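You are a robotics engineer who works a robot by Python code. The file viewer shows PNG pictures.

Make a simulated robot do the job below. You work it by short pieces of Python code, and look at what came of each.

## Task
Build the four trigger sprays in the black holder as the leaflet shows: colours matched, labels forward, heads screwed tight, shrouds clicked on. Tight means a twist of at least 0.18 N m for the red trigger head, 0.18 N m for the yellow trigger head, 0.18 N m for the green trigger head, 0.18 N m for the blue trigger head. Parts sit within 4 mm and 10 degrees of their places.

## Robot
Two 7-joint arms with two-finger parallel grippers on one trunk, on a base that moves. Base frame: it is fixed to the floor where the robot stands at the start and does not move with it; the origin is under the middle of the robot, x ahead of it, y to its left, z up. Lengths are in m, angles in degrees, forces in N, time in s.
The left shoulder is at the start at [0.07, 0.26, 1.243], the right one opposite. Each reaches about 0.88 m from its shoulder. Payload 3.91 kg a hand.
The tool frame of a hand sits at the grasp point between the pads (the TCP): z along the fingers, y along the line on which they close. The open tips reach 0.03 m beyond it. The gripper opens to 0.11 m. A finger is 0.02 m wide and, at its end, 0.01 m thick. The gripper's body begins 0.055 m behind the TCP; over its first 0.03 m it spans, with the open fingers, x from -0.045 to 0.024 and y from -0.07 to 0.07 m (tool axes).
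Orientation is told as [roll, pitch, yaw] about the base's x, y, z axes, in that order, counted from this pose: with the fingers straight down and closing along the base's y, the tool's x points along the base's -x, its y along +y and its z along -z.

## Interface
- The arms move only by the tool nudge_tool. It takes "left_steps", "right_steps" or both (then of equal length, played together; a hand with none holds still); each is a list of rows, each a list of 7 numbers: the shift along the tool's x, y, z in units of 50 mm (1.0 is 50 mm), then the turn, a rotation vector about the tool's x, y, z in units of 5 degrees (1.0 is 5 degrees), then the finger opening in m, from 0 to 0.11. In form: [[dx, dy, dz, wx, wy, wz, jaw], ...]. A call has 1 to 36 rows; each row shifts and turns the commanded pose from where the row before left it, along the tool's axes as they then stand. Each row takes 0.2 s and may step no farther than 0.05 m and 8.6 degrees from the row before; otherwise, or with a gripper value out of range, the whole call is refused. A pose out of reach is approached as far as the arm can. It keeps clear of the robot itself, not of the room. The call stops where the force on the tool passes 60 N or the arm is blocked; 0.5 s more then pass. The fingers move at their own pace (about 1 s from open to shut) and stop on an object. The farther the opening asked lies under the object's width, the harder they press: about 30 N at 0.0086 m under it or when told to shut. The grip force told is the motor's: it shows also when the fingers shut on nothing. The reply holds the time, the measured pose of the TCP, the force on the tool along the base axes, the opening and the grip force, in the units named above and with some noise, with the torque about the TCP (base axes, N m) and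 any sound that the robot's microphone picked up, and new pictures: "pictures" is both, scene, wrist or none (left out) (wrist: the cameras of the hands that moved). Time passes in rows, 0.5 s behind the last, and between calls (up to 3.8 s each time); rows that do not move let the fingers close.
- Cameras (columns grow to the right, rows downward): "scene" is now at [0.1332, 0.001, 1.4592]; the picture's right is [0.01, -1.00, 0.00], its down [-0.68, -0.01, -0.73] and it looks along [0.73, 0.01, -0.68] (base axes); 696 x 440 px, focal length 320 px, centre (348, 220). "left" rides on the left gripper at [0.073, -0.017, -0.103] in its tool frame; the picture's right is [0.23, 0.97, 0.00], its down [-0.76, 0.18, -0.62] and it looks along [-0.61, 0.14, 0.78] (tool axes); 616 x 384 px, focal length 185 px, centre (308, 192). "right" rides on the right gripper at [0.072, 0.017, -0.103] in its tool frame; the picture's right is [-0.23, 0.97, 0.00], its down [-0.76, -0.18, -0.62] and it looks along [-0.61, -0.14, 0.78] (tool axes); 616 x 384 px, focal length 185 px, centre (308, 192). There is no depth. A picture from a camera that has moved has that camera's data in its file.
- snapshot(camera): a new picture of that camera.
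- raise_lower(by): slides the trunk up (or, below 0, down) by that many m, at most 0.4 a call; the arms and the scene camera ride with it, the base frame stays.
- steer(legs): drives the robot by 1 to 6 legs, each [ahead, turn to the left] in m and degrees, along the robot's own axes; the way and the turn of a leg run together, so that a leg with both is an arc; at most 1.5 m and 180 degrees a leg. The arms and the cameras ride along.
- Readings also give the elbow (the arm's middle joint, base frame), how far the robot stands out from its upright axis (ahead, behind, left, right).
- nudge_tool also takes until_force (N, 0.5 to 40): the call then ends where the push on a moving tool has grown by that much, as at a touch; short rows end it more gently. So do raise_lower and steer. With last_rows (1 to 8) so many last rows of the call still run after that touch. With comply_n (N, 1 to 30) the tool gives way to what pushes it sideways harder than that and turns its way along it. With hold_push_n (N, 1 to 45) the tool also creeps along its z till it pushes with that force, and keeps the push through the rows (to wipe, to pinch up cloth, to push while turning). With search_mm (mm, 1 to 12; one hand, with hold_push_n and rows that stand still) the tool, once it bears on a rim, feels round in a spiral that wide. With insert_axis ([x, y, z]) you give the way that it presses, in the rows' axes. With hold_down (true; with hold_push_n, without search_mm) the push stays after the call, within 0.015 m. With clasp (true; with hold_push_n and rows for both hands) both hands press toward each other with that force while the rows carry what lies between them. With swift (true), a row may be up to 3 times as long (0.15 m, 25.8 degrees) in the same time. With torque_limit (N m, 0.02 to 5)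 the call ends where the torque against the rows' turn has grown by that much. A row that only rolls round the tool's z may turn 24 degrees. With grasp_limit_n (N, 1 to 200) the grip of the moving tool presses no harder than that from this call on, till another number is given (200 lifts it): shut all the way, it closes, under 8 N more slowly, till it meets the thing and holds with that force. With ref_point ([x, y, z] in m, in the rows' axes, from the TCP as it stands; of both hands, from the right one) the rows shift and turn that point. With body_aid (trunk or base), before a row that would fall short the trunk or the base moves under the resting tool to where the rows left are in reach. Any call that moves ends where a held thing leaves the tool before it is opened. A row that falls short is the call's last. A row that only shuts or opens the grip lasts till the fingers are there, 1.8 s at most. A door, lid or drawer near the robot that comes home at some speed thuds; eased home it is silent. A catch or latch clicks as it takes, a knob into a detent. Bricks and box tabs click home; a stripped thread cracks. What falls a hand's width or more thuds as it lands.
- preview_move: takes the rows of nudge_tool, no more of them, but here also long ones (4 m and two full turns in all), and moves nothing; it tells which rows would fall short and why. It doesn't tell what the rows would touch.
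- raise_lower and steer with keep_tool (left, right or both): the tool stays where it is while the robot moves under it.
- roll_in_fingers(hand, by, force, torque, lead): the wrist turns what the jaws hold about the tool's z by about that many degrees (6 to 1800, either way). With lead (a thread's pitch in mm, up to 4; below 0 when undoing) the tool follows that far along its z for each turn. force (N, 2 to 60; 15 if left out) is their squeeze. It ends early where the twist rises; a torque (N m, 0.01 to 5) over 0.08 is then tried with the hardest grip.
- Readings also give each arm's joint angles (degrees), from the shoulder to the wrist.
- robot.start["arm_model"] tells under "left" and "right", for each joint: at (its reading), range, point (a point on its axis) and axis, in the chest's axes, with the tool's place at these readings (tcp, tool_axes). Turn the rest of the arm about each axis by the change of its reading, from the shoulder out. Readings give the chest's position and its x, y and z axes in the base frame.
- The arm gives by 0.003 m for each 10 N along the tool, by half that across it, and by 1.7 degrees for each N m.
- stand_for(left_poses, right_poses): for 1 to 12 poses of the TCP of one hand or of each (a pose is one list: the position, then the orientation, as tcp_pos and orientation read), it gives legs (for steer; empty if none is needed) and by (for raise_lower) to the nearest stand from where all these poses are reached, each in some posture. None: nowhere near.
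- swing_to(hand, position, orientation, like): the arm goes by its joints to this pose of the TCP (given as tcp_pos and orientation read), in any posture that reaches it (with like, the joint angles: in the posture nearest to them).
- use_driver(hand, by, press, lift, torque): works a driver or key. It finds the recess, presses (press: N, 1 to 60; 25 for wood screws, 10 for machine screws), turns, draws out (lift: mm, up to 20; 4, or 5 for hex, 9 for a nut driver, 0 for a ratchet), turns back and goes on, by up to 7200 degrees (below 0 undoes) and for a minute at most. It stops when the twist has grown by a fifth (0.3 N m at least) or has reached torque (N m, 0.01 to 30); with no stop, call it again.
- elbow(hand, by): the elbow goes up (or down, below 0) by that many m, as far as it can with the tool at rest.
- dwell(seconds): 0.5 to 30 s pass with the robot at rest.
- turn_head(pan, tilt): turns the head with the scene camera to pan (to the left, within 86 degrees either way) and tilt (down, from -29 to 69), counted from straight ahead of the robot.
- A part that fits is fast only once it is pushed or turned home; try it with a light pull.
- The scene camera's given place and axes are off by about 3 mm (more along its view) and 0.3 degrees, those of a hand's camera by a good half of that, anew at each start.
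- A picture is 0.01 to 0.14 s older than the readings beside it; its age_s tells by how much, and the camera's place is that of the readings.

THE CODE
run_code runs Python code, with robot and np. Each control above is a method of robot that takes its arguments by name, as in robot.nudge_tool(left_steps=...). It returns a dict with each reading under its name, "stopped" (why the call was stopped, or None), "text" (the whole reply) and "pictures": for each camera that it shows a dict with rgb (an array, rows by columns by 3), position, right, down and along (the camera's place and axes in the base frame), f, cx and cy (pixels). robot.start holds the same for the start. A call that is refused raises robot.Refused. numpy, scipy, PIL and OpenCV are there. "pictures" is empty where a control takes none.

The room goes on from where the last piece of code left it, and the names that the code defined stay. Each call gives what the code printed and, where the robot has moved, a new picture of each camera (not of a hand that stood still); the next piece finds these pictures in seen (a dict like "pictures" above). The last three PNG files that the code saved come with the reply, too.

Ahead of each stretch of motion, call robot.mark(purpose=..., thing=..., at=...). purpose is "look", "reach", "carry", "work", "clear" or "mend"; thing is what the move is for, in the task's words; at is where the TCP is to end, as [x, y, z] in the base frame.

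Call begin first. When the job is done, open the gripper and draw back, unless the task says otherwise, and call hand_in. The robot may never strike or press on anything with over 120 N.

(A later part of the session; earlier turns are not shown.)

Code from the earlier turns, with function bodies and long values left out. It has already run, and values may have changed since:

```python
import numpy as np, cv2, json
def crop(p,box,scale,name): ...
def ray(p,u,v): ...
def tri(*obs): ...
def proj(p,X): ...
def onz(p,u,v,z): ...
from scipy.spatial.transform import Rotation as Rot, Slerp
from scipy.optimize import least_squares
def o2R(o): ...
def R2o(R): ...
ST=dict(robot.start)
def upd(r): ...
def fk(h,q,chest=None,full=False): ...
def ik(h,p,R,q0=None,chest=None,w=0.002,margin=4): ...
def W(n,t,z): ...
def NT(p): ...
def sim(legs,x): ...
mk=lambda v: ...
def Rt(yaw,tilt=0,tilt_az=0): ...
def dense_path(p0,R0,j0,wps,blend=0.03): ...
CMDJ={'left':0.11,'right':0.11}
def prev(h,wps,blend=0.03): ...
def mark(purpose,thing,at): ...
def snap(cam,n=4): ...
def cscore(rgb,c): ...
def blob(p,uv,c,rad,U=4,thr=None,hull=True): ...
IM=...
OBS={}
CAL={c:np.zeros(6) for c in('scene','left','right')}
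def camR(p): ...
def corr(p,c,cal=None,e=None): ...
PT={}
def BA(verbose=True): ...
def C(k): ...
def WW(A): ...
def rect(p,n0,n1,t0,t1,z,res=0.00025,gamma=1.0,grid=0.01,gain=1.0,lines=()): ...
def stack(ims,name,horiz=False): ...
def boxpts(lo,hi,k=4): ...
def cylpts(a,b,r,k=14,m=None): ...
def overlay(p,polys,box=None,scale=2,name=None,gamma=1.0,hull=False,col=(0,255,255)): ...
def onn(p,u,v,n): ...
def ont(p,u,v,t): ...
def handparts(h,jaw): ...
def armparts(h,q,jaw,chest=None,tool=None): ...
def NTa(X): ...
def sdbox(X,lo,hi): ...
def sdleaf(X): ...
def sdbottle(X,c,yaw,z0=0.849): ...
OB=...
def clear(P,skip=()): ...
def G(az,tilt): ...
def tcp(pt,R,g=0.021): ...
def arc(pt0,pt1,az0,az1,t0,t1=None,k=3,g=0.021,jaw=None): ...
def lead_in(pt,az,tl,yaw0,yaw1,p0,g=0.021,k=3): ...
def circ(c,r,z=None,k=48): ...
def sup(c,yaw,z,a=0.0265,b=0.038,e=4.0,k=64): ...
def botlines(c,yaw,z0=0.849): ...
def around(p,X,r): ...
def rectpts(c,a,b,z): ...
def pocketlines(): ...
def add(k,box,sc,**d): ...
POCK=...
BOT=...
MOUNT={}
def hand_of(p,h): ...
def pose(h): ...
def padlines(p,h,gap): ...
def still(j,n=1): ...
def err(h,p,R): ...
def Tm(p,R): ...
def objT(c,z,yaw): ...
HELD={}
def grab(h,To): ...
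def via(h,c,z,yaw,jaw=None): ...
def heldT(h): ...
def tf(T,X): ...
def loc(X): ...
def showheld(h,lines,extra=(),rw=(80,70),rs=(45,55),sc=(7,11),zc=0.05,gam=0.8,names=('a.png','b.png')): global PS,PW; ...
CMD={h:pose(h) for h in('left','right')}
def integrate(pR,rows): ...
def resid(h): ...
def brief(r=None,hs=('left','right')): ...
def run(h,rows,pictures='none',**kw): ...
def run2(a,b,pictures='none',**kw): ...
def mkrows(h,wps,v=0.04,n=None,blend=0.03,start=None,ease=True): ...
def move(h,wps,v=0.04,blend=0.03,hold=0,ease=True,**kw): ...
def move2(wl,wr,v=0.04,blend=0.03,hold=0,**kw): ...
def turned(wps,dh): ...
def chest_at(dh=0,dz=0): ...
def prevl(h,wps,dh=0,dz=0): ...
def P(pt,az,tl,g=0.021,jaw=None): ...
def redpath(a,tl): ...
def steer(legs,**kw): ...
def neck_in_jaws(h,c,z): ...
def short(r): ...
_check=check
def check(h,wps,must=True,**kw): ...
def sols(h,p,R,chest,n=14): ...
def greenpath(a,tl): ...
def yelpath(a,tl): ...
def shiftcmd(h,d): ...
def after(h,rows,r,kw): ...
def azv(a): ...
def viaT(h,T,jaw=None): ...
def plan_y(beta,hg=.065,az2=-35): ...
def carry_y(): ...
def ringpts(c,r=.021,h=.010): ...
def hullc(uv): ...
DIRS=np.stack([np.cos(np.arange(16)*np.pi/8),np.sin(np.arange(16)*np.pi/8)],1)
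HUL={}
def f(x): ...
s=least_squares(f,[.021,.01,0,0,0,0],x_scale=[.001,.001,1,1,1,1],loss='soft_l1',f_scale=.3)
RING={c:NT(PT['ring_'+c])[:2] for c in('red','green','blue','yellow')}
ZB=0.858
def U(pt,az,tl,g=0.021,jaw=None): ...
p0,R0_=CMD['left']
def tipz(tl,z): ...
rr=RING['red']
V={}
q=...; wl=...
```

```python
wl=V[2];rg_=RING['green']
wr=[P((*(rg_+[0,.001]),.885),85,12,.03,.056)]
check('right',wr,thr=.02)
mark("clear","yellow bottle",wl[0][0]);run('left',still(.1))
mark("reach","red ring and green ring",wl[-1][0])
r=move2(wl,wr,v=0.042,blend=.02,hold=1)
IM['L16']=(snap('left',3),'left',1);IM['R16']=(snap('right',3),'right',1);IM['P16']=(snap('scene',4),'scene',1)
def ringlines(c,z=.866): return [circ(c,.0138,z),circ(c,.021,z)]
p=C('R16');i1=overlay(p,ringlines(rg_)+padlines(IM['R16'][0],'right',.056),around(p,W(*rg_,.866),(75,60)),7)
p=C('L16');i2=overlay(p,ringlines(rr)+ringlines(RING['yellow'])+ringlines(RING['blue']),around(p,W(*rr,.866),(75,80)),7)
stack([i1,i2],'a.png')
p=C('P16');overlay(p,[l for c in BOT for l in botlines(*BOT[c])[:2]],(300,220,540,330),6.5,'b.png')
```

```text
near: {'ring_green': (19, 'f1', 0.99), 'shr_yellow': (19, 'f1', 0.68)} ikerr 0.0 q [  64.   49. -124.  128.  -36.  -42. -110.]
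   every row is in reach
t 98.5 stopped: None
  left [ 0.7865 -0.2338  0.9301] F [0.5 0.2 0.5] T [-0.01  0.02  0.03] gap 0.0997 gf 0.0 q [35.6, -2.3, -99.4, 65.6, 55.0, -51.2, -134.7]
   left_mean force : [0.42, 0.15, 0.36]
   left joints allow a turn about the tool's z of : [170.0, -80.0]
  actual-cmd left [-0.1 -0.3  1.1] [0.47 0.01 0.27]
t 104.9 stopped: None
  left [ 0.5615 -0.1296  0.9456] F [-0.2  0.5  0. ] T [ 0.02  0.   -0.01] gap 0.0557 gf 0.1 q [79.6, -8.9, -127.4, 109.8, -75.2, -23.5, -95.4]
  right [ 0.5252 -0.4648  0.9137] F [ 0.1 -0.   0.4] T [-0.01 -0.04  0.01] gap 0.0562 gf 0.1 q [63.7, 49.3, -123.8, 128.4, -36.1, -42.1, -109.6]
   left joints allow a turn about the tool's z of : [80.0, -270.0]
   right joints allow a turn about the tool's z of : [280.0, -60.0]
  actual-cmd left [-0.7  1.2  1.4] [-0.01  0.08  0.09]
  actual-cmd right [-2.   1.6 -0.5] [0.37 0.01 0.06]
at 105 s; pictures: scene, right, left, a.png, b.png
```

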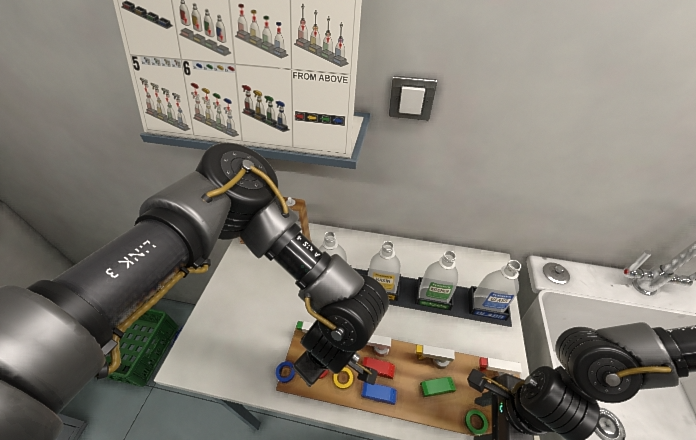

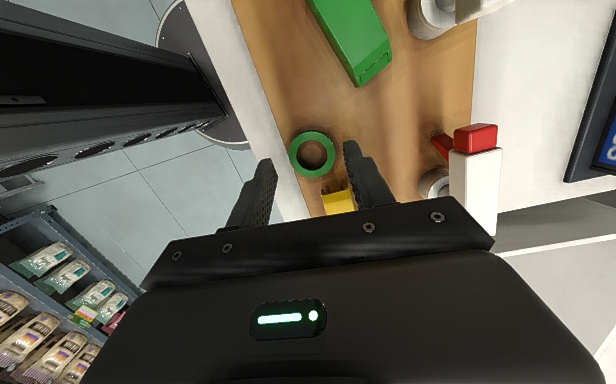

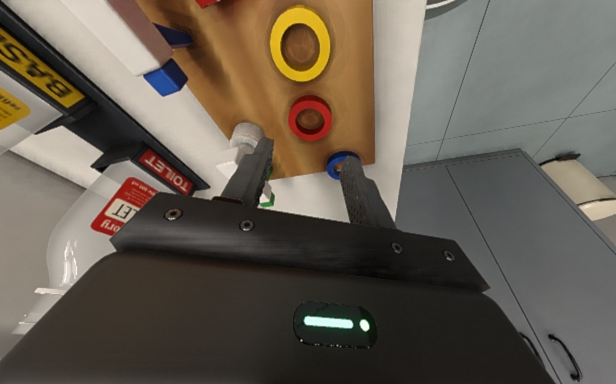

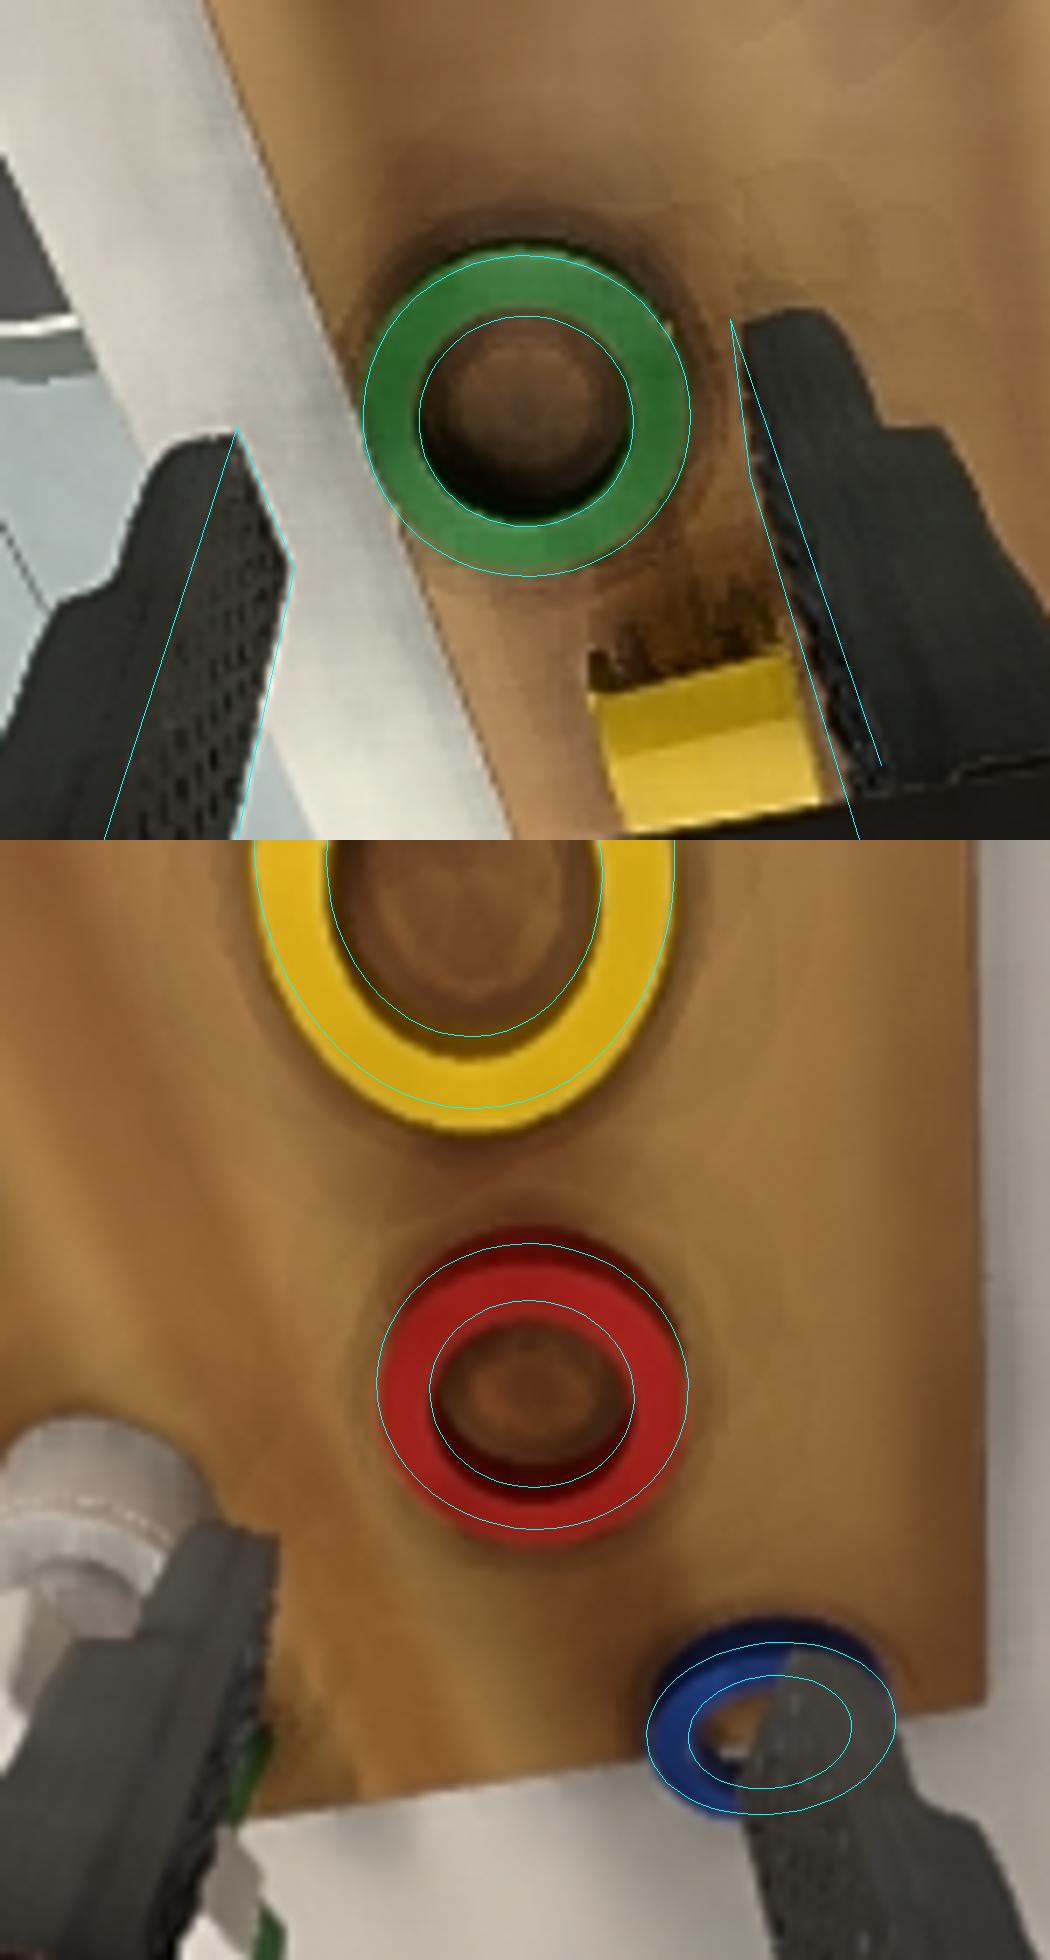

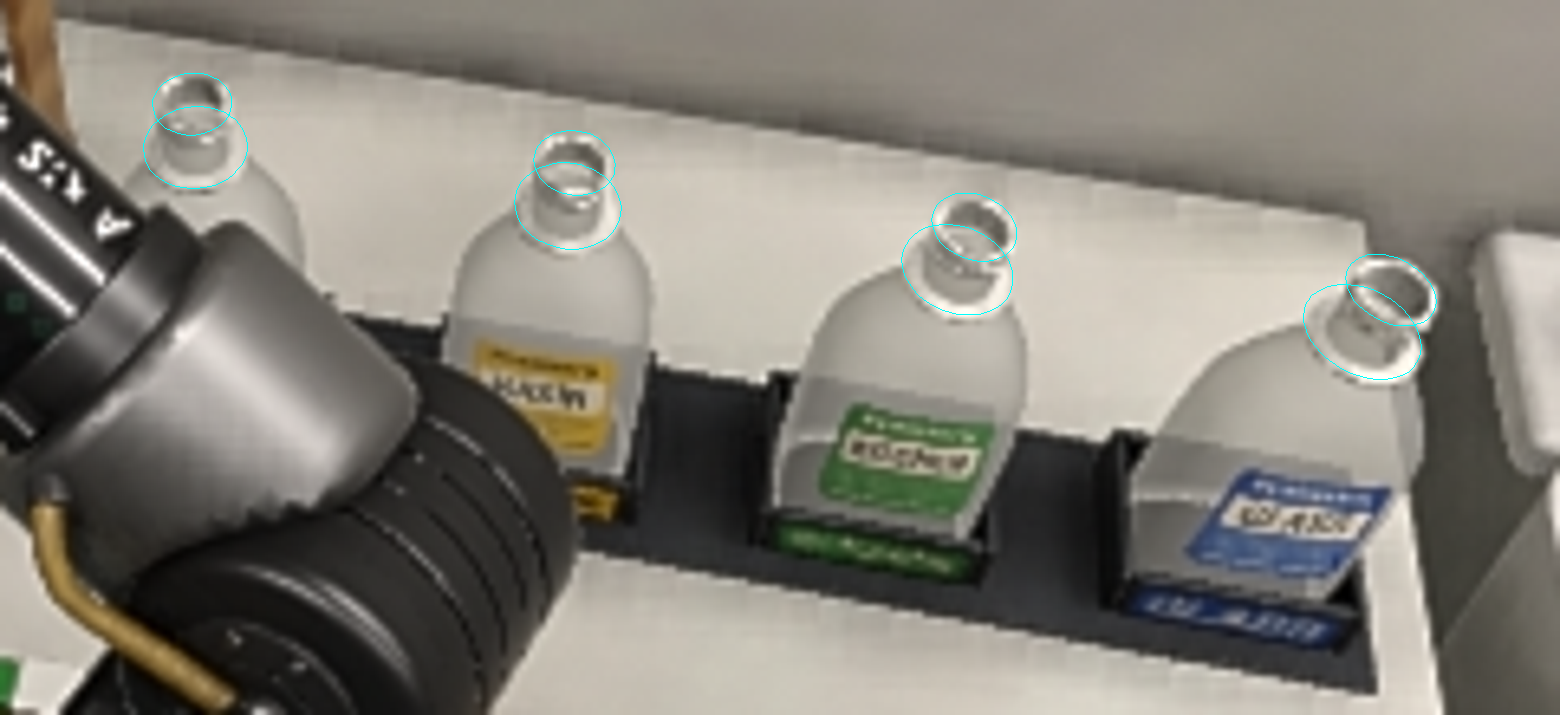

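```python
OBS[('L16','ring_red')]=proj(C('L16'),W(*rr,.862))+[.15,2.8]
OBS[('L16','ring_yellow')]=proj(C('L16'),W(*RING['yellow'],.862))+[.3,3.6]
OBS[('R16','ring_green')]=proj(C('R16'),W(*rg_,.862))+[-.15,-.8]
SCR=dict(left=np.array([(173.3,214.0),(246.7,225.3),(396.7,247.7),(448.7,255.4)]),right=np.array([(177.3,256.3),(226.1,248.4),(368.6,227.6),(436.8,217.4)]))
PADS=dict(left=np.array([(432,222),(1092,362),(430,103),(1143,266)])/5+[150,110],right=np.array([(396,362),(1038,230),(346,276),(1042,115)])/5+[170,110])
def toolcam(h,cal=None):
    o,M=MOUNT[h];return corr(dict(position=o,right=M[:,0],down=M[:,1],along=M[:,2],f=185.4,cx=308.,cy=192.),h,cal)
HX=np.array([.024,-.058,.025,.046,.01,.03,.055])
def BA(verbose=False):
    global HX
    fs=sorted({f for _,f in OBS});ks=sorted({k for k,_ in OBS});cams=['scene','left','right']
    for f in fs:
        if f not in PT: PT[f]=tri(*[(corr(IM[k][0],IM[k][1]),*uv) for (k,ff),uv in OBS.items() if ff==f])[0]
    nk=18+6*len(ks);nf=nk+3*len(fs)
    x0=np.r_[np.concatenate([CAL[c] for c in cams]),np.zeros(6*len(ks)),np.concatenate([PT[f] for f in fs]),HX]
    byk={k:[(fs.index(f),uv,f) for (kk,f),uv in OBS.items() if kk==k] for k in ks}
    sg=dict(scene=[.003,.003,.005]+[np.radians(.3)]*3,left=[.0017,.0017,.003]+[np.radians(.2)]*3,right=[.0017,.0017,.003]+[np.radians(.2)]*3)
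    ri=[fs.index('ring_'+c) for c in('red','green','blue','yellow')];ti=[fs.index('top_'+c) for c in('red','green','blue','yellow')];tb=[fs.index(f) for f in('tFL','tFR','tBR')];pk=[i for i,f in enumerate(fs) if f.startswith('pk_')]
    def res(x,detail=False):
        cal={c:x[6*i:6*i+6] for i,c in enumerate(cams)};E=x[18:nk].reshape(-1,6);X=x[nk:nf].reshape(-1,3);hx=x[nf:];out=[];det={}
        for i,k in enumerate(ks):
            q=corr(IM[k][0],IM[k][1],cal,E[i]);d=proj(q,X[[a for a,_,_ in byk[k]]])-np.array([b for _,b,_ in byk[k]])
            s=np.array([0.8 if f.startswith('shr') else 0.5 if f.startswith('pk_') else 0.35 for _,_,f in byk[k]])[:,None]
            r=d/s;out.append((np.sign(r)*np.sqrt(2*2.25*(np.sqrt(1+r*r/2.25)-1))).ravel());det[k]=(np.sqrt((d**2).mean()),{f:np.round(dd,1) for (_,_,f),dd in zip(byk[k],d) if np.abs(dd).max()>0.8},E[i])
            out.append(E[i]/(np.array([.0004]*3+[np.radians(.06)]*3)*(1 if IM[k][2] else 2)))
        for c in cams: out.append(cal[c]/sg[c])
        hr=[]
        for h in('left','right'):
            q=toolcam(h,cal)
            hr.append((proj(q,np.array([[hx[0],y,hx[1]] for y in(-hx[3],-hx[2],hx[2],hx[3])]))-SCR[h]).ravel()/.3)
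            hr.append((proj(q,np.array([[sx*hx[4],sy*hx[6],hx[5]] for sx,sy in((-1,-1),(-1,1),(1,-1),(1,1))]))-PADS[h]).ravel()/.6)
        out+=hr;out.append((hx[4:]-[.01,.03,.055])/[.001,.0007,.0005])
        for idx,sd_ in((ri,.0002),(ti,.0003),(tb,.0004),(pk,.0004)): out.append((X[idx,2]-X[idx,2].mean())/sd_)
        return (cal,X,det,hx,hr) if detail else np.concatenate(out)
    s=least_squares(res,x0,x_scale=0.001,max_nfev=12)
    cal,X,det,HX,hr=res(s.x,True)
    for c in cams: CAL[c]=cal[c].copy()
    for f,x in zip(fs,X): PT[f]=x
    cov=np.linalg.inv(s.jac.T@s.jac);sd=np.sqrt(np.diag(cov))
    for i,c in enumerate(cams): print(c,np.round(cal[c][:3]*1000,1),np.round(np.degrees(cal[c][3:]),2),'sd',np.round(sd[6*i:6*i+3]*1000,1),np.round(np.degrees(sd[6*i+3:6*i+6]),2))
    print('hand',HX,[np.round(np.sqrt((a**2).mean()),1) for a in hr])
    for k,(a,b,e) in det.items():
        if verbose or b or np.abs(e[:3]).max()>.0005: print(k,round(a,2),np.round(e[:3]*1000,1),np.round(np.degrees(e[3:]),2),b)
BA()
for f_ in PT:
    if f_[:3] in('rin','top','fl0','fl3','bFL','bFR','tFL','tFR'): print(f_,NT(PT[f_]))
print({c:np.mean([NT(PT['pk_%s_%s'%(c,s)]) for s in('BL','BR','FL','FR')],0) for c in POCK})
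```

```text
scene [2.2 0.2 1.3] [-0.49 -0.11  0.04] sd [0.8 0.7 0.6] [0.06 0.06 0.05]
left [-0.9  1.8  3.8] [ 0.01  0.17 -0.05] sd [0.2 0.3 0.6] [0.06 0.06 0.05]
right [-0.2  0.1  0.2] [-0.23  0.06  0.13] sd [0.2 0.4 0.6] [0.06 0.05 0.05]
hand [ 0.0226 -0.0636  0.0252  0.0457  0.0095  0.0294  0.0554] [np.float64(0.4), np.float64(0.9), np.float64(0.8), np.float64(1.0)]
L0 0.39 [-0.1  0.2 -0.3] [ 0.01 -0.12  0.05] {'top_yellow': array([0.1, 1.2])}
L16 0.19 [ 0.  -0.6 -0.3] [0.05 0.   0.  ] {}
P2 0.22 [-0.5 -0.9 -0. ] [ 0.05 -0.   -0.  ] {}
P3 0.19 [ 0.1  0.  -0.1] [ 0.04 -0.05  0.04] {'top_yellow': array([-0.1,  0.9])}
R0 0.54 [0.2 0.3 0.5] [ 0.01  0.03 -0.02] {'top_green': array([-1.4,  0.5]), 'tFR': array([0.2, 1.6])}
R5 0.33 [0.1 0.1 0.4] [-0.06 -0.   -0.02] {'ring_yellow': array([ 1.4, -0. ]), 'top_yellow': array([-0.9, -0. ])}
bFL [ 0.5059 -0.0432  0.8554]
bFR [ 0.5037 -0.5622  0.8523]
fl0 [0.892  0.1673 1.0353]
fl3 [0.8911 0.0235 1.0356]
ring_blue [ 0.5432 -0.0527  0.8633]
ring_green [ 0.5266 -0.4608  0.8632]
ring_red [ 0.5647 -0.1239  0.8633]
ring_yellow [ 0.5548 -0.1804  0.8632]
tFL [0.4726 0.231  0.8488]
tFR [ 0.4687 -0.5852  0.8488]
top_blue [ 0.9073 -0.3703  1.0346]
top_green [0.6006 0.1499 1.0346]
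top_red [ 0.9002 -0.2789  1.0346]
top_yellow [0.6248 0.0331 1.0349]
{'red': array([ 0.7999, -0.1015,  0.8849]), 'yellow': array([ 0.7991, -0.2365,  0.8849]), 'green': array([ 0.7979, -0.3714,  0.8848]), 'blue': array([ 0.7974, -0.506 ,  0.8848])}
at 105 s; pictures: none, as the robot has not moved
```

```python
RING={c:NT(PT['ring_'+c])[:2] for c in RING};rg_=RING['green'];rr=RING['red']
shiftcmd('right',(-1.6,1.3,-.4));shiftcmd('left',(-.5,.8,1.0))
wp=P((*(rg_+[0,.001]),tipz(12,.855)),85,12,.03,.052)
mark("reach","green ring",wp[0])
r=move('right',[P((*(rg_+[0,.001]),.872),85,12,.03,.052),wp],v=0.005,blend=0,ease=False,until_force=2.5)
a,A=pose('right');print('low corners',NTa(a+np.array([[-.01,s*.026,.03] for s in(1,-1)])@A.T))
```

```text
t 106.8 stopped: stopped in row 6 (right hand): the force on the tool changed by as much as was asked; the commanded pose now lies on the row's line, as far along as the tool got
  right [ 0.5258 -0.466   0.89  ] F [-0.5  0.5  1.3] T [-0.04  0.02  0.01] gap 0.0521 gf 0.2 q [60.3, 49.1, -123.0, 124.0, -32.3, -41.1, -114.7]
   right joints allow a turn about the tool's z of : [290.0, -60.0]
   stopped in row 6 (right hand) : the force on the tool changed by as much as was asked; the commanded pose now lies on the row's line, as far along as the tool got
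  (on the line) actual-cmd right [ 0.8 -0.8 -0. ] [ 0.41 -0.02 -0.03]
low corners [[ 0.5525 -0.4724  0.8591]
 [ 0.5007 -0.4678  0.8591]]
at 107 s; pictures: scene, right
```

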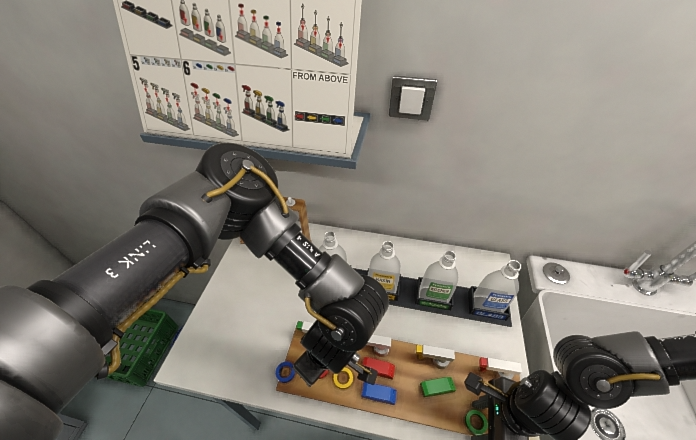

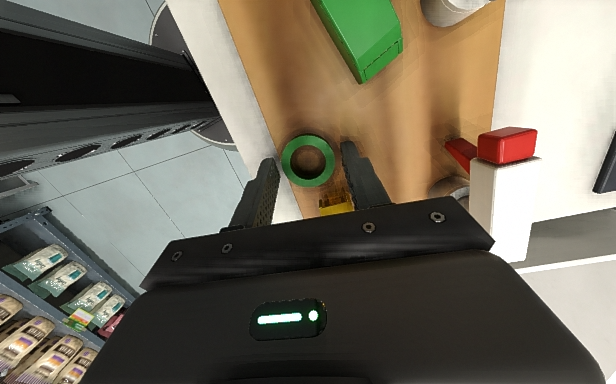

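```python
ZB=.859;OB['board']=([.504,-.564,.84],[.66,-.043,ZB])
p0,R0_=CMD['right']
r=run('right',mkrows('right',[(p0+[0,0,.0009],R0_)],v=.005)+still(0),grasp_limit_n=18)
assert .037<ST['right_finger_gap']<.045
c0=neck_in_jaws('right',rg_,.863);print(c0,rg_)
grab('right',objT(c0,ZB,0));RL=[loc(circ((0,0),.0138,.008)),loc(circ((0,0),.021,.008)),loc(circ((0,0),.0138,0))]
RPTS=np.r_[loc(circ((0,0),.021,0,k=12)),loc(circ((0,0),.021,.008,k=12))]
for k in('ring_green',): OB.pop(k)
c1=BOT['green'][0]
w=[via('right',c0,.90,0),via('right',(.58,-.445),.96,-15),via('right',(.72,-.39),1.065,-50),via('right',c1,1.068,-60),via('right',c1,1.046,-60)]
check('right',w,held=tf(HELD['right'],RPTS),blend=.02,thr=.025)
mark("carry","green ring",via('right',c1,1.012,-60)[0])
r=move('right',w,v=0.036,blend=.02,hold=1)
print(NT(heldT('right')[:3,3]))
showheld('right',RL,[circ(c1,.0125,1.0395)],rw=(50,45),rs=(35,35),sc=(13,14),zc=0.0)
```

```text
t 107.9 stopped: None
  right [ 0.5279 -0.4662  0.8904] F [ 0.7 -0.8  0.4] T [-0.01 -0.01  0.  ] gap 0.0412 gf 16.5 q [60.4, 49.0, -122.9, 124.1, -32.6, -41.0, -114.4]
   right joints allow a turn about the tool's z of : [290.0, -60.0]
  actual-cmd right [0.1 0.4 0. ] [ 0.35 -0.02  0.14]
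[ 0.5266 -0.4608] [ 0.5266 -0.4608]
 near: {'table': (10, 'held', 0.0), 'board': (0, 'held', 0.0), 'shr_yellow': (11, 'held', 0.0), 'bot_green': (7, 'held', 1.0)} ikerr 0.0 q [  97.   29. -116.  105.  -60.  -10.  -33.]
   every row is in reach
t 111.3 stopped: None
  right [ 0.796  -0.3742  1.0754] F [-0.4  0.4  0. ] T [-0.04 -0.02 -0.01] gap 0.0412 gf 16.3 q [95.8, 29.0, -115.0, 104.4, -60.2, -10.9, -33.3]
   right joints allow a turn about the tool's z of : [210.0, -140.0]
  actual-cmd right [ 0.9 -1.4 -1.9] [ 0.26 -0.24 -0.23]
[ 0.7994 -0.3725  1.0441]
boxes (258, 115, 358, 205) (416, 218, 486, 288)
at 111 s; pictures: scene, right, a.png, b.png
```

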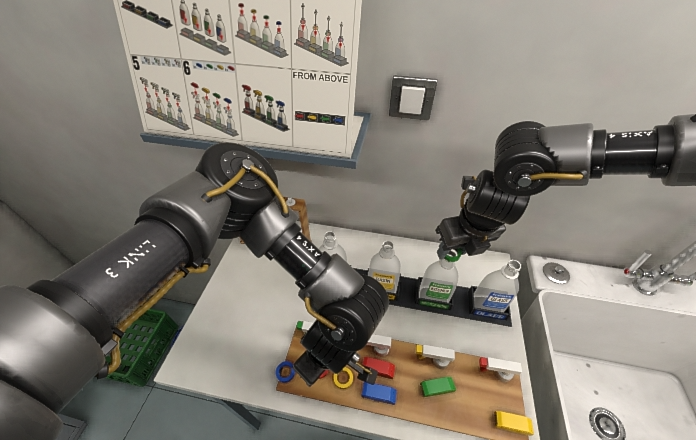

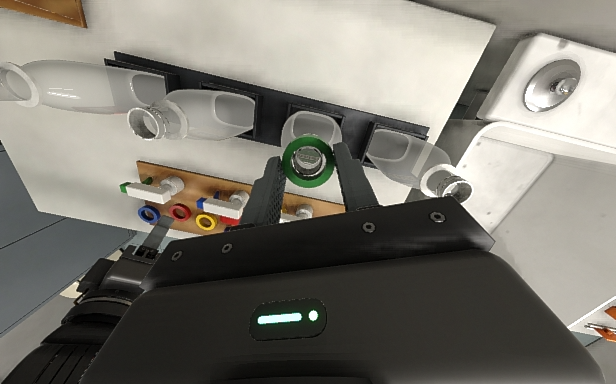

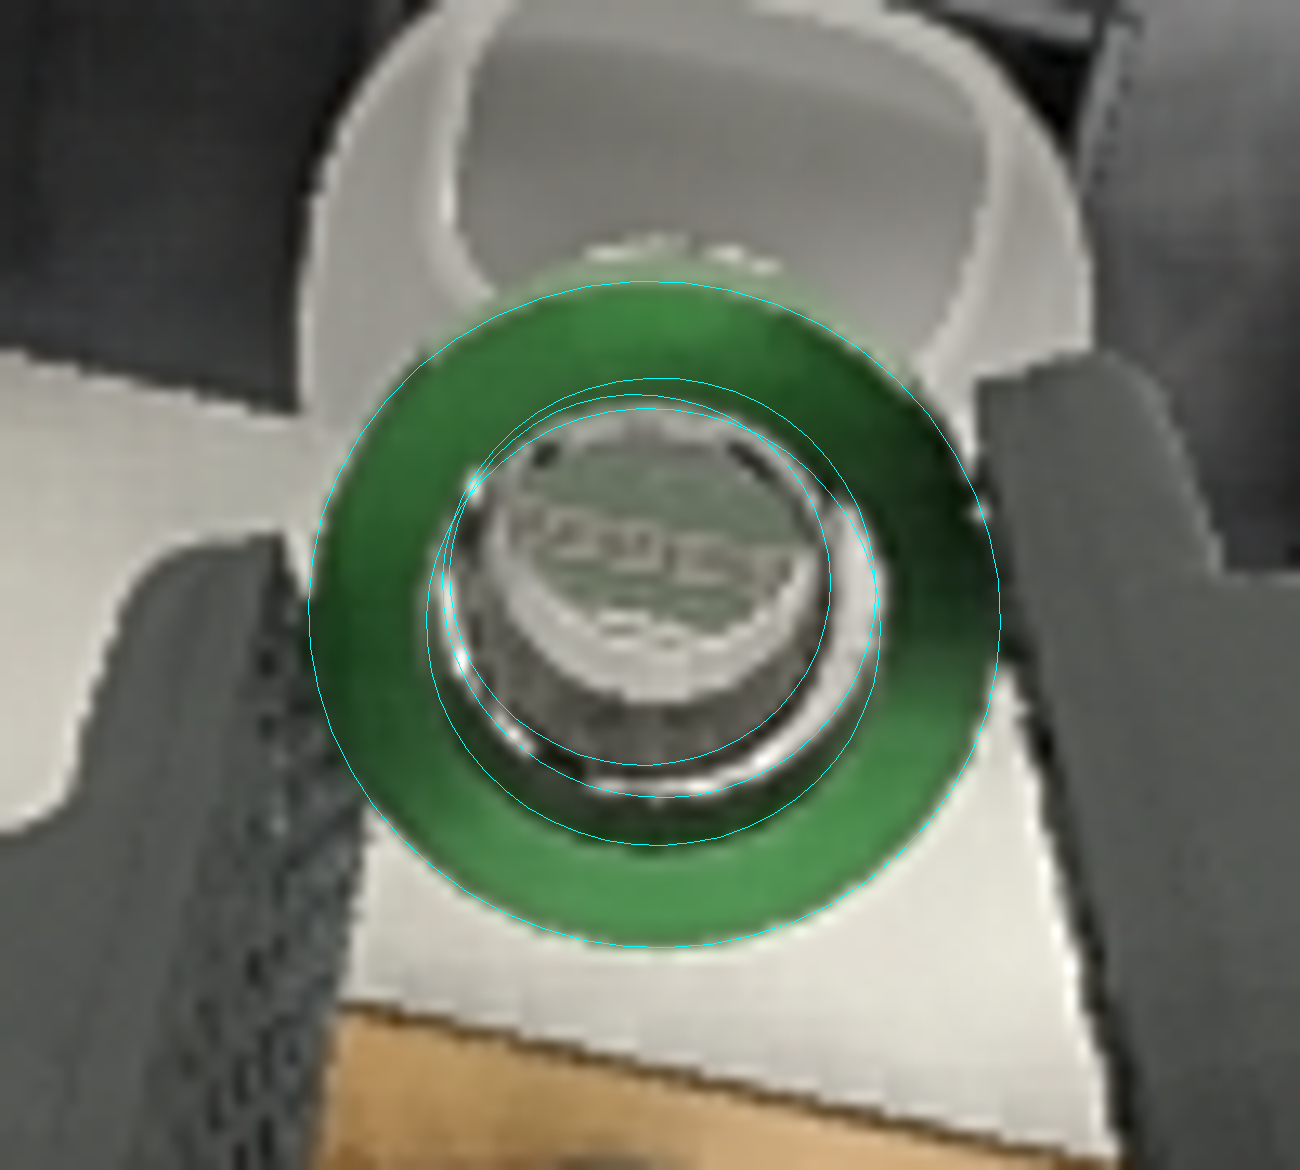

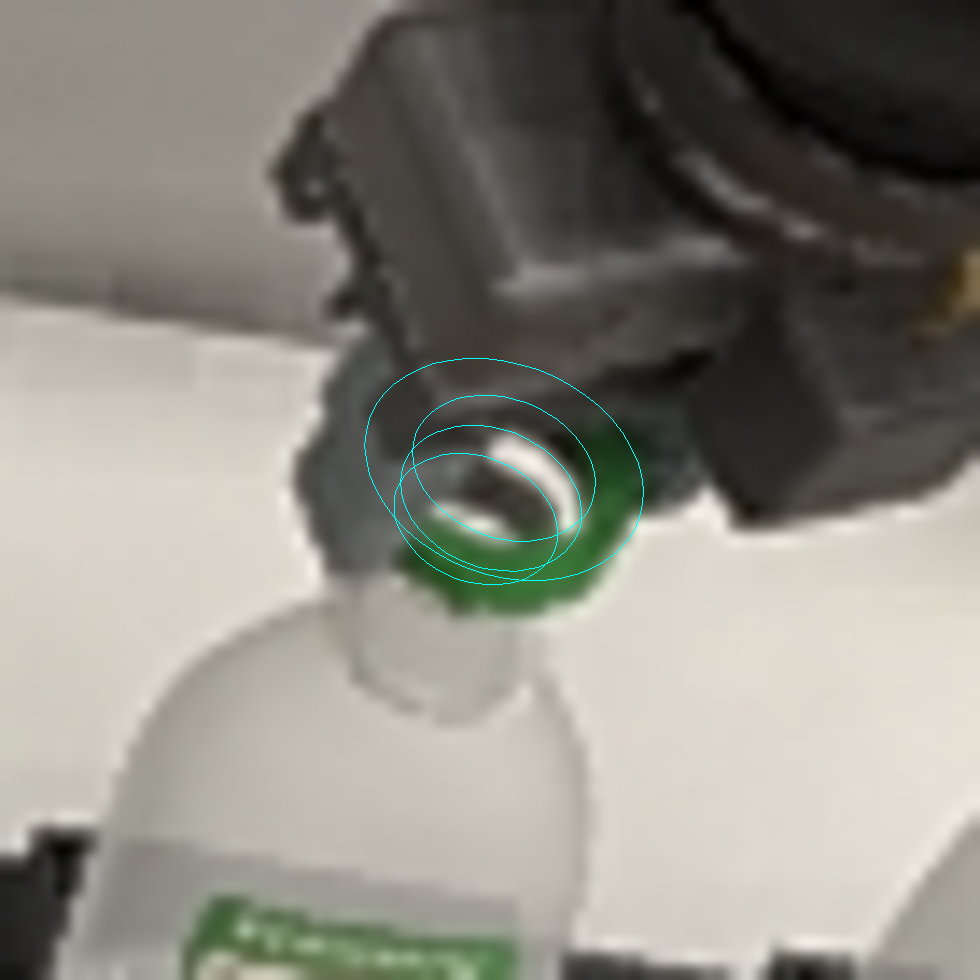

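```python
IM['R17']=(snap('right',4),'right',1);p=C('R17')
print(NT(onz(p,258+655/13,115+600/13,1.0395)))
def necklines(c): return [circ(c,.0125,1.0395),circ(c,.011,1.0395),circ(c,.0187,1.012)]
ims=[];BX={}
for c in('yellow','green','blue'):
    BX[c]=around(p,W(*BOT[c][0],1.035),(32,28));ims.append(overlay(p,necklines(BOT[c][0]) if c!='green' else necklines((.7975,-.3727)),BX[c],12))
ims.append(overlay(p,necklines(BOT['red'][0]),(0,55,64,111),12))
stack([stack(ims[:2],None,True),stack(ims[2:],None,True)],'a.png');print(BX)
```

```text
[ 0.7977 -0.3724  1.0395]
{'yellow': (117, 94, 181, 150), 'green': (275, 130, 339, 186), 'blue': (419, 161, 483, 217)}
at 111 s; pictures: a.png
```

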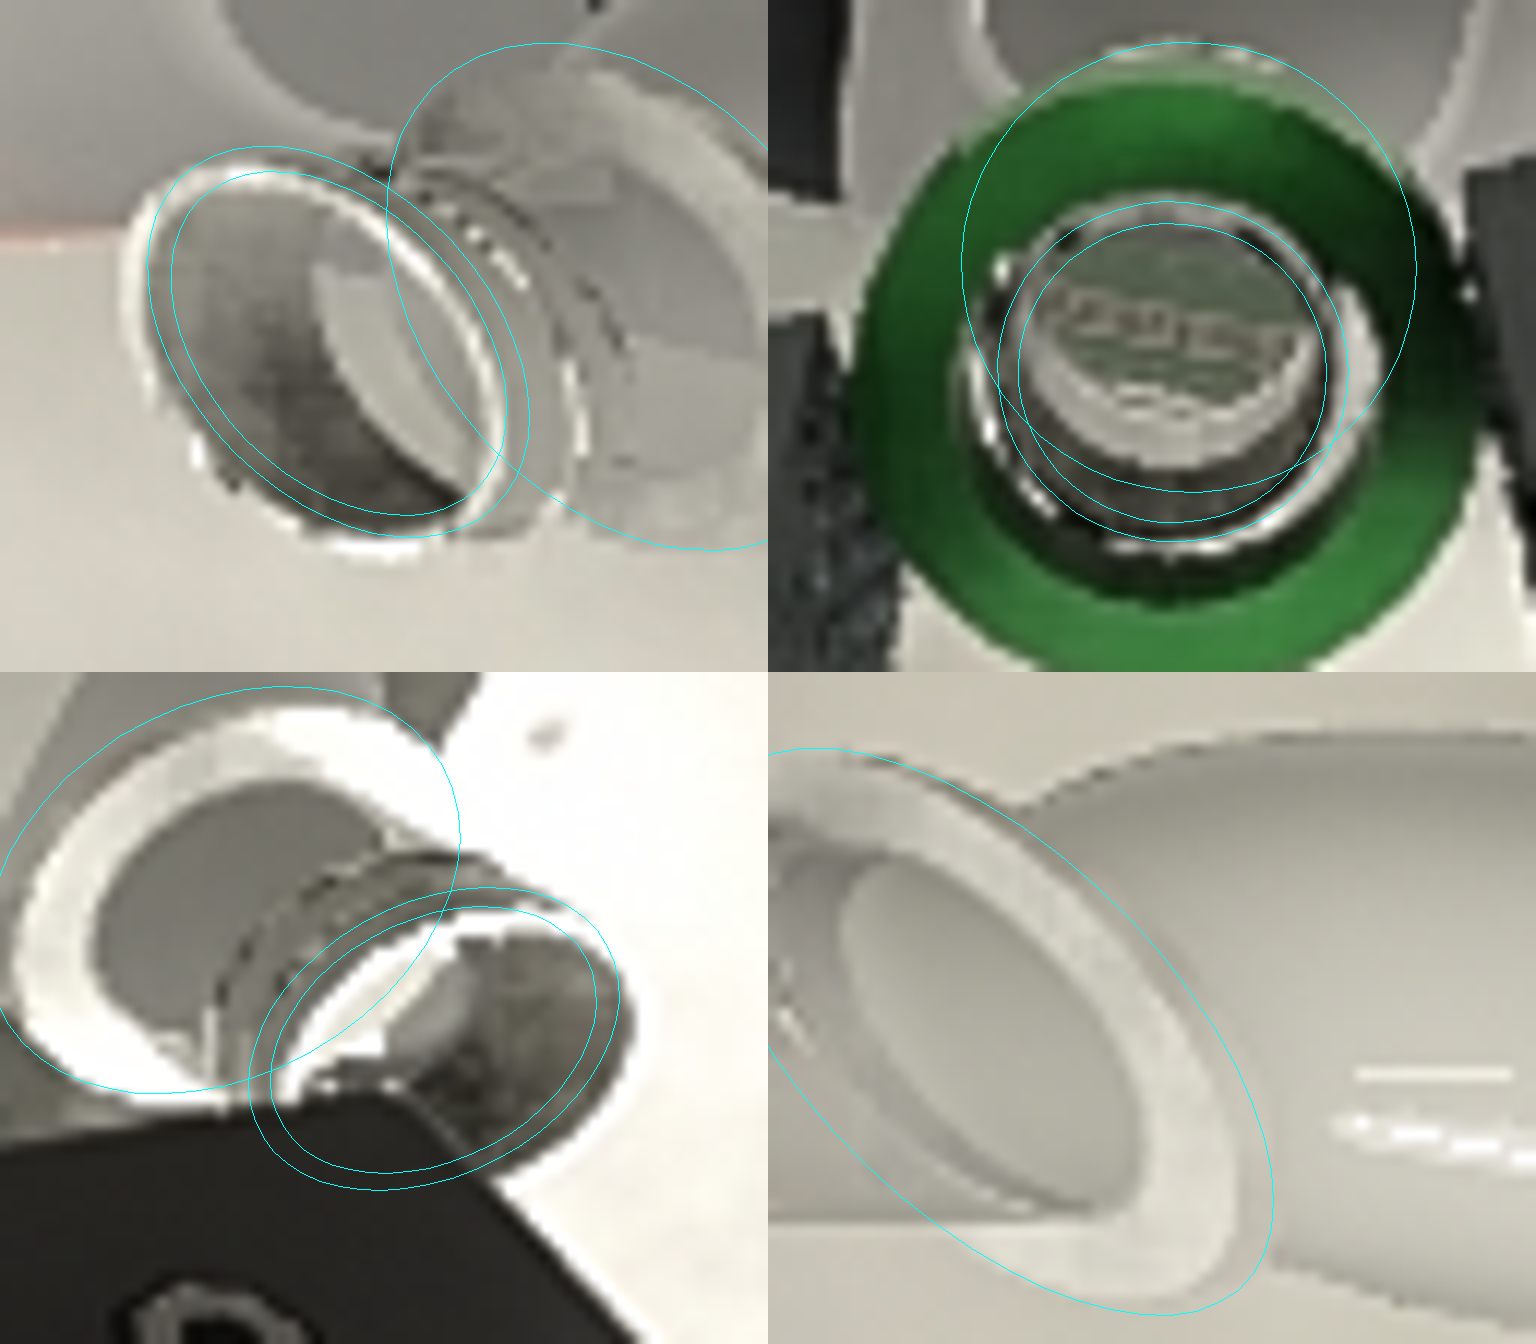

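```python
ZT=1.041;ZF=1.013
BOT['green']=(np.array([0.7977,-0.3724]),180,.8555)
def trim(h,k=1.0):
    a,A=pose(h);p,R=CMD[h];rv=Rot.from_matrix(A@R.T).as_rotvec();CMD[h]=(p+k*(a-p),Rot.from_rotvec(k*rv).as_matrix()@R)
trim('right',0.6);c1=BOT['green'][0]
r=move('right',[via('right',c1,1.0435,-60)],v=.004,hold=1)
print(NT(heldT('right')[:3,3]))
e=NT(heldT('right')[:3,3])[:2]-c1
if np.abs(e).max()>0.0006: trim('right',.7)
r=move('right',[via('right',c1,1.042,-60),via('right',c1,1.006,-60)],v=0.004,blend=0,ease=False,until_force=2)
print(NT(heldT('right')[:3,3]))
showheld('right',RL,[circ(c1,.013,ZT)],rw=(50,45),rs=(35,35),sc=(13,14),zc=0.0)
```

```text
t 111.8 stopped: None
  right [ 0.794  -0.3737  1.0745] F [-0.2 -0.9  0. ] T [-0.   -0.01 -0.02] gap 0.0412 gf 16.2 q [95.7, 28.9, -115.0, 104.0, -60.3, -10.3, -33.5]
   right joints allow a turn about the tool's z of : [210.0, -140.0]
  actual-cmd right [ 1.5 -0.8 -0.8] [ 0.13  0.19 -0.27]
[ 0.7991 -0.3731  1.0426]
t 114.3 stopped: stopped in row 10 (right hand): the force on the tool changed by as much as was asked; the commanded pose now lies on the row's line, as far along as the tool got
  right [ 0.7936 -0.3731  1.0457] F [ 0.8 -0.8  0.5] T [0.03 0.01 0.01] gap 0.0412 gf 16.6 q [92.5, 28.1, -115.8, 101.9, -58.5, -12.7, -35.6]
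   right joints allow a turn about the tool's z of : [210.0, -140.0]
   stopped in row 10 (right hand) : the force on the tool changed by as much as was asked; the commanded pose now lies on the row's line, as far along as the tool got
  (on the line) actual-cmd right [-0.7  1.2 -0.1] [-0.13  0.27  0.27]
[ 0.7969 -0.3712  1.0156]
boxes (258, 115, 358, 205) (412, 226, 482, 296)
at 114 s; pictures: scene, right, a.png, b.png
```

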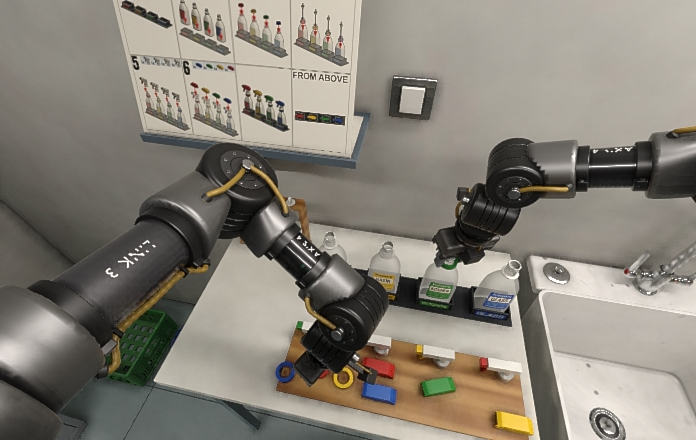

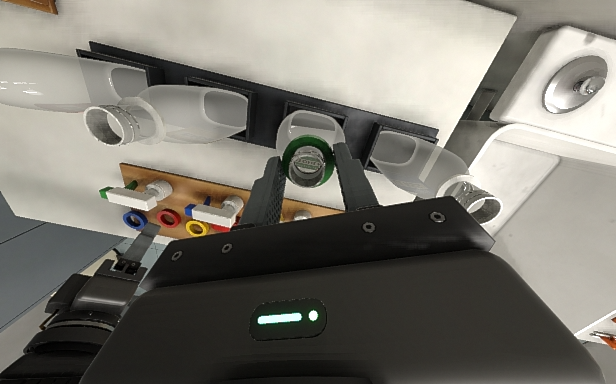

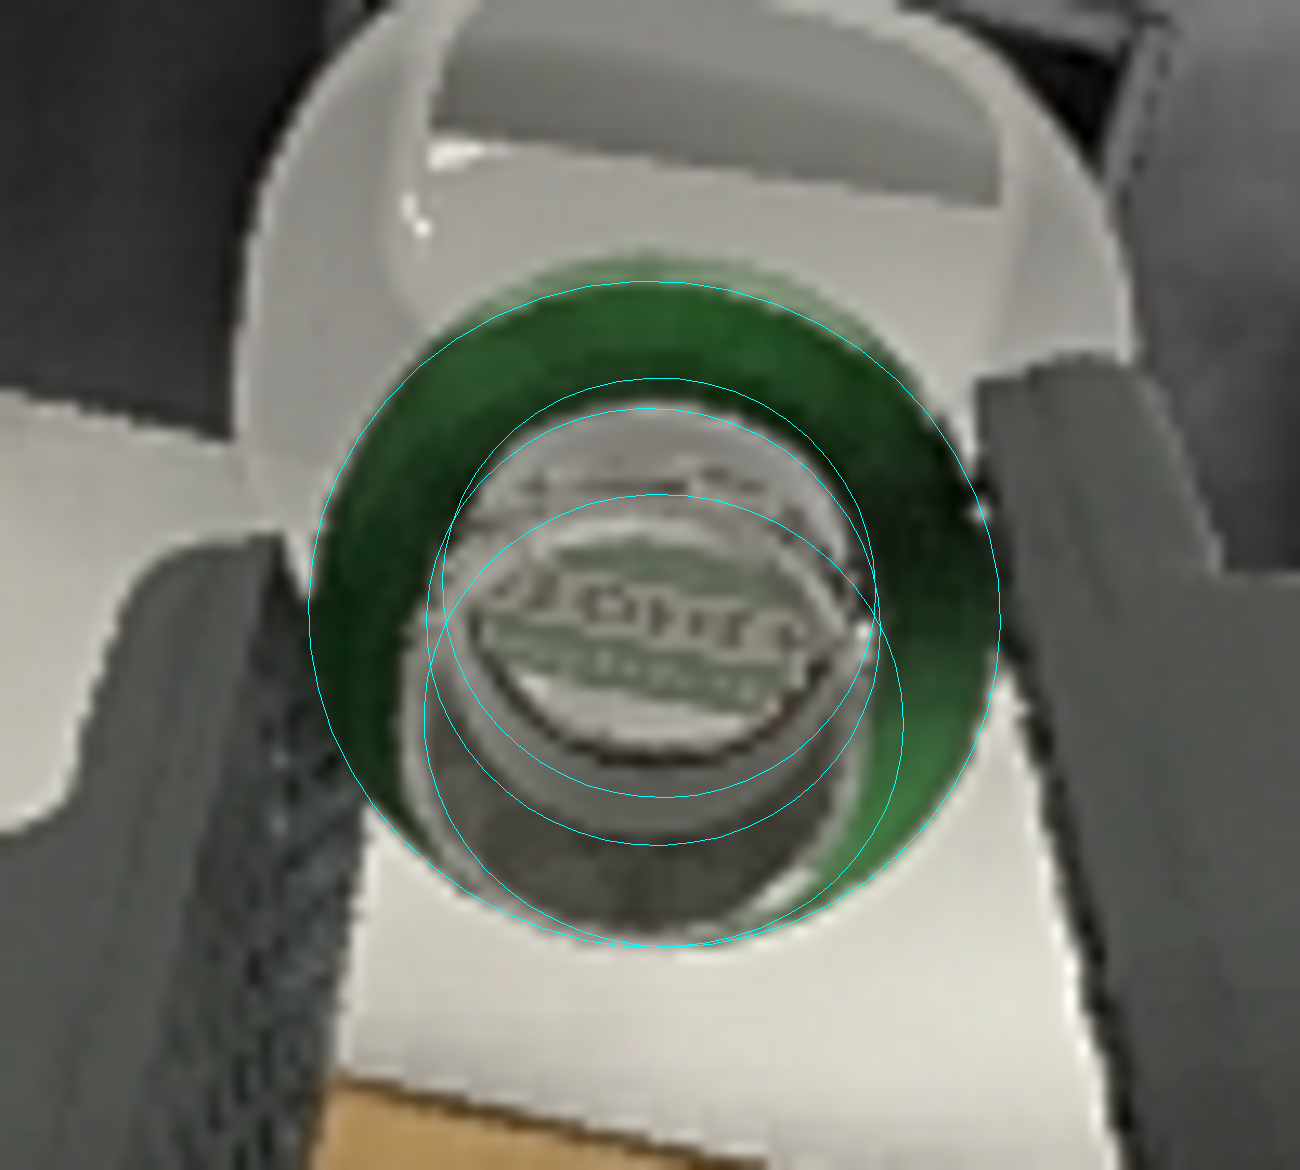

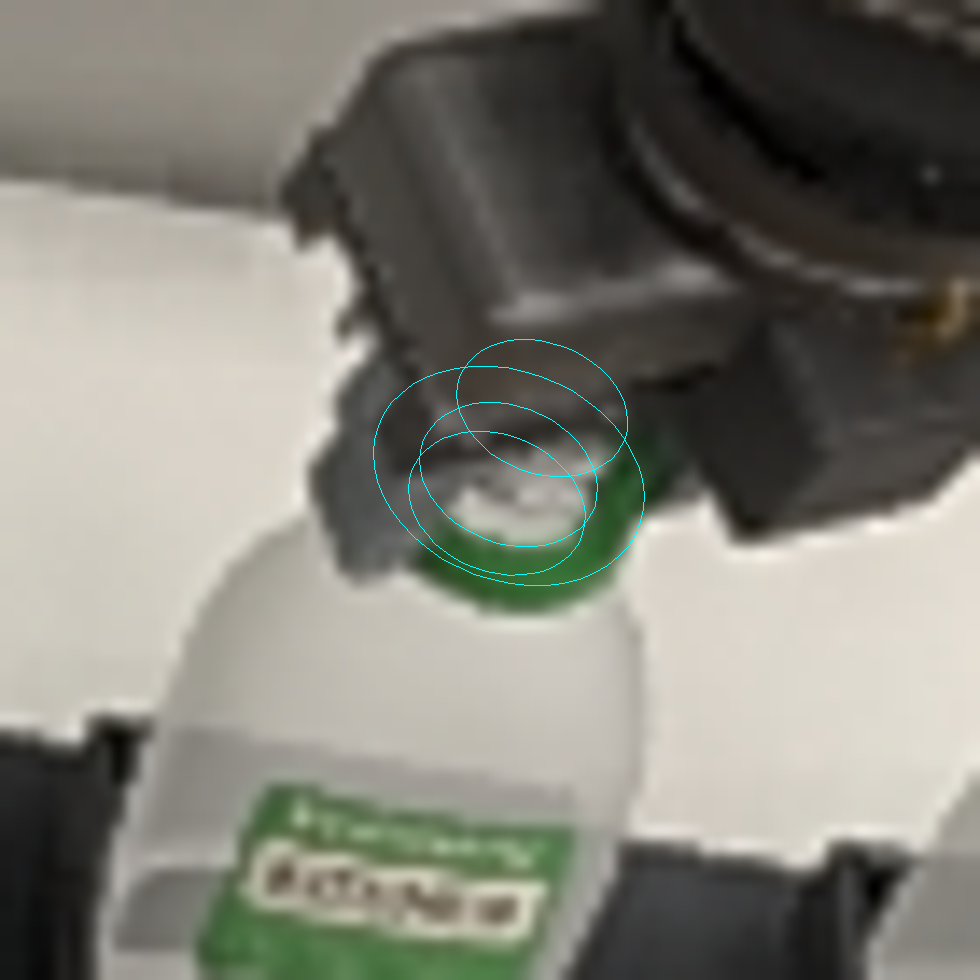

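```python
ZF=1.015
p0,R0_=CMD['right']
mark("clear","green ring",p0+[0,0,.05]);run('right',still(.056))
aU,tU=60,15
def ringgrip(c,az,tl,fam,dz=.001,jaw=.052): return fam((*(np.array(c)+.001*np.array([np.cos(np.radians(az)),np.sin(np.radians(az))])),tipz(tl,ZB+dz)),az,tl,.03,jaw)
wl=[ringgrip(rr,aU,tU,U,.012),ringgrip(rr,aU,tU,U,.002)]
wr=[(p0+[0,0,.04],R0_,.056),(p0+W(-.02,0,.055),R0_,.056)]
check('left',wl,thr=.02)
mark("reach","red ring",wl[-1][0])
r=move2(wl,wr,v=.016,blend=.01,hold=1)
def lowcorner(h):
    a,A=pose(h);g_=ST[h+'_finger_gap']/2;X=NTa(a+np.array([[sx*.01,sy*g_,.03] for sx in(1,-1) for sy in(1,-1)])@A.T);return X[:,2].min(),X.mean(0)
print(lowcorner('left'),rr)
```

```text
t 114.8 stopped: None
  right [ 0.7938 -0.3732  1.0453] F [-0.6  0.2  0.2] T [ 0.02 -0.01 -0.02] gap 0.0561 gf 0.1 q [92.4, 28.1, -115.8, 101.8, -58.5, -12.6, -35.7]
   right_mean force : [0.31, -0.08, -0.23]
   right joints allow a turn about the tool's z of : [210.0, -140.0]
  actual-cmd right [-0.4  1.1 -0.5] [-0.13  0.29  0.27]
 near: {'table': (12, 'f1', 0.98), 'board': (2, 'f1', 0.98), 'head_green': (20, 'f2', 0.91), 'ring_red': (1, 'f1', 0.98), 'ring_yellow': (18, 'f2', 0.98)} ikerr 0.0 q [  74.   -9. -131.  101.  -70.  -27. -103.]
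   every row is in reach
t 116.4 stopped: None
  left [ 0.5618 -0.1286  0.8934] F [-0.4  0.5  0.5] T [-0.05 -0.   -0.04] gap 0.0517 gf 0.1 q [73.4, -8.8, -131.1, 100.7, -70.7, -26.9, -102.8]
  right [ 0.7734 -0.3735  1.1023] F [0.4 0.1 0. ] T [0.   0.   0.02] gap 0.0561 gf 0.1 q [98.5, 29.8, -112.9, 110.5, -64.4, -10.1, -28.5]
   left joints allow a turn about the tool's z of : [70.0, -280.0]
   right joints allow a turn about the tool's z of : [200.0, -150.0]
  actual-cmd left [-1.2 -0.4 -0.8] [0.02 0.18 0.06]
  actual-cmd right [ 1.2 -0.5 -0.7] [-0.25  0.1   0.11]
(np.float64(0.8601664323627782), array([ 0.5639, -0.1234,  0.8628])) [ 0.5647 -0.1239]
at 116 s; pictures: scene, right, left
```

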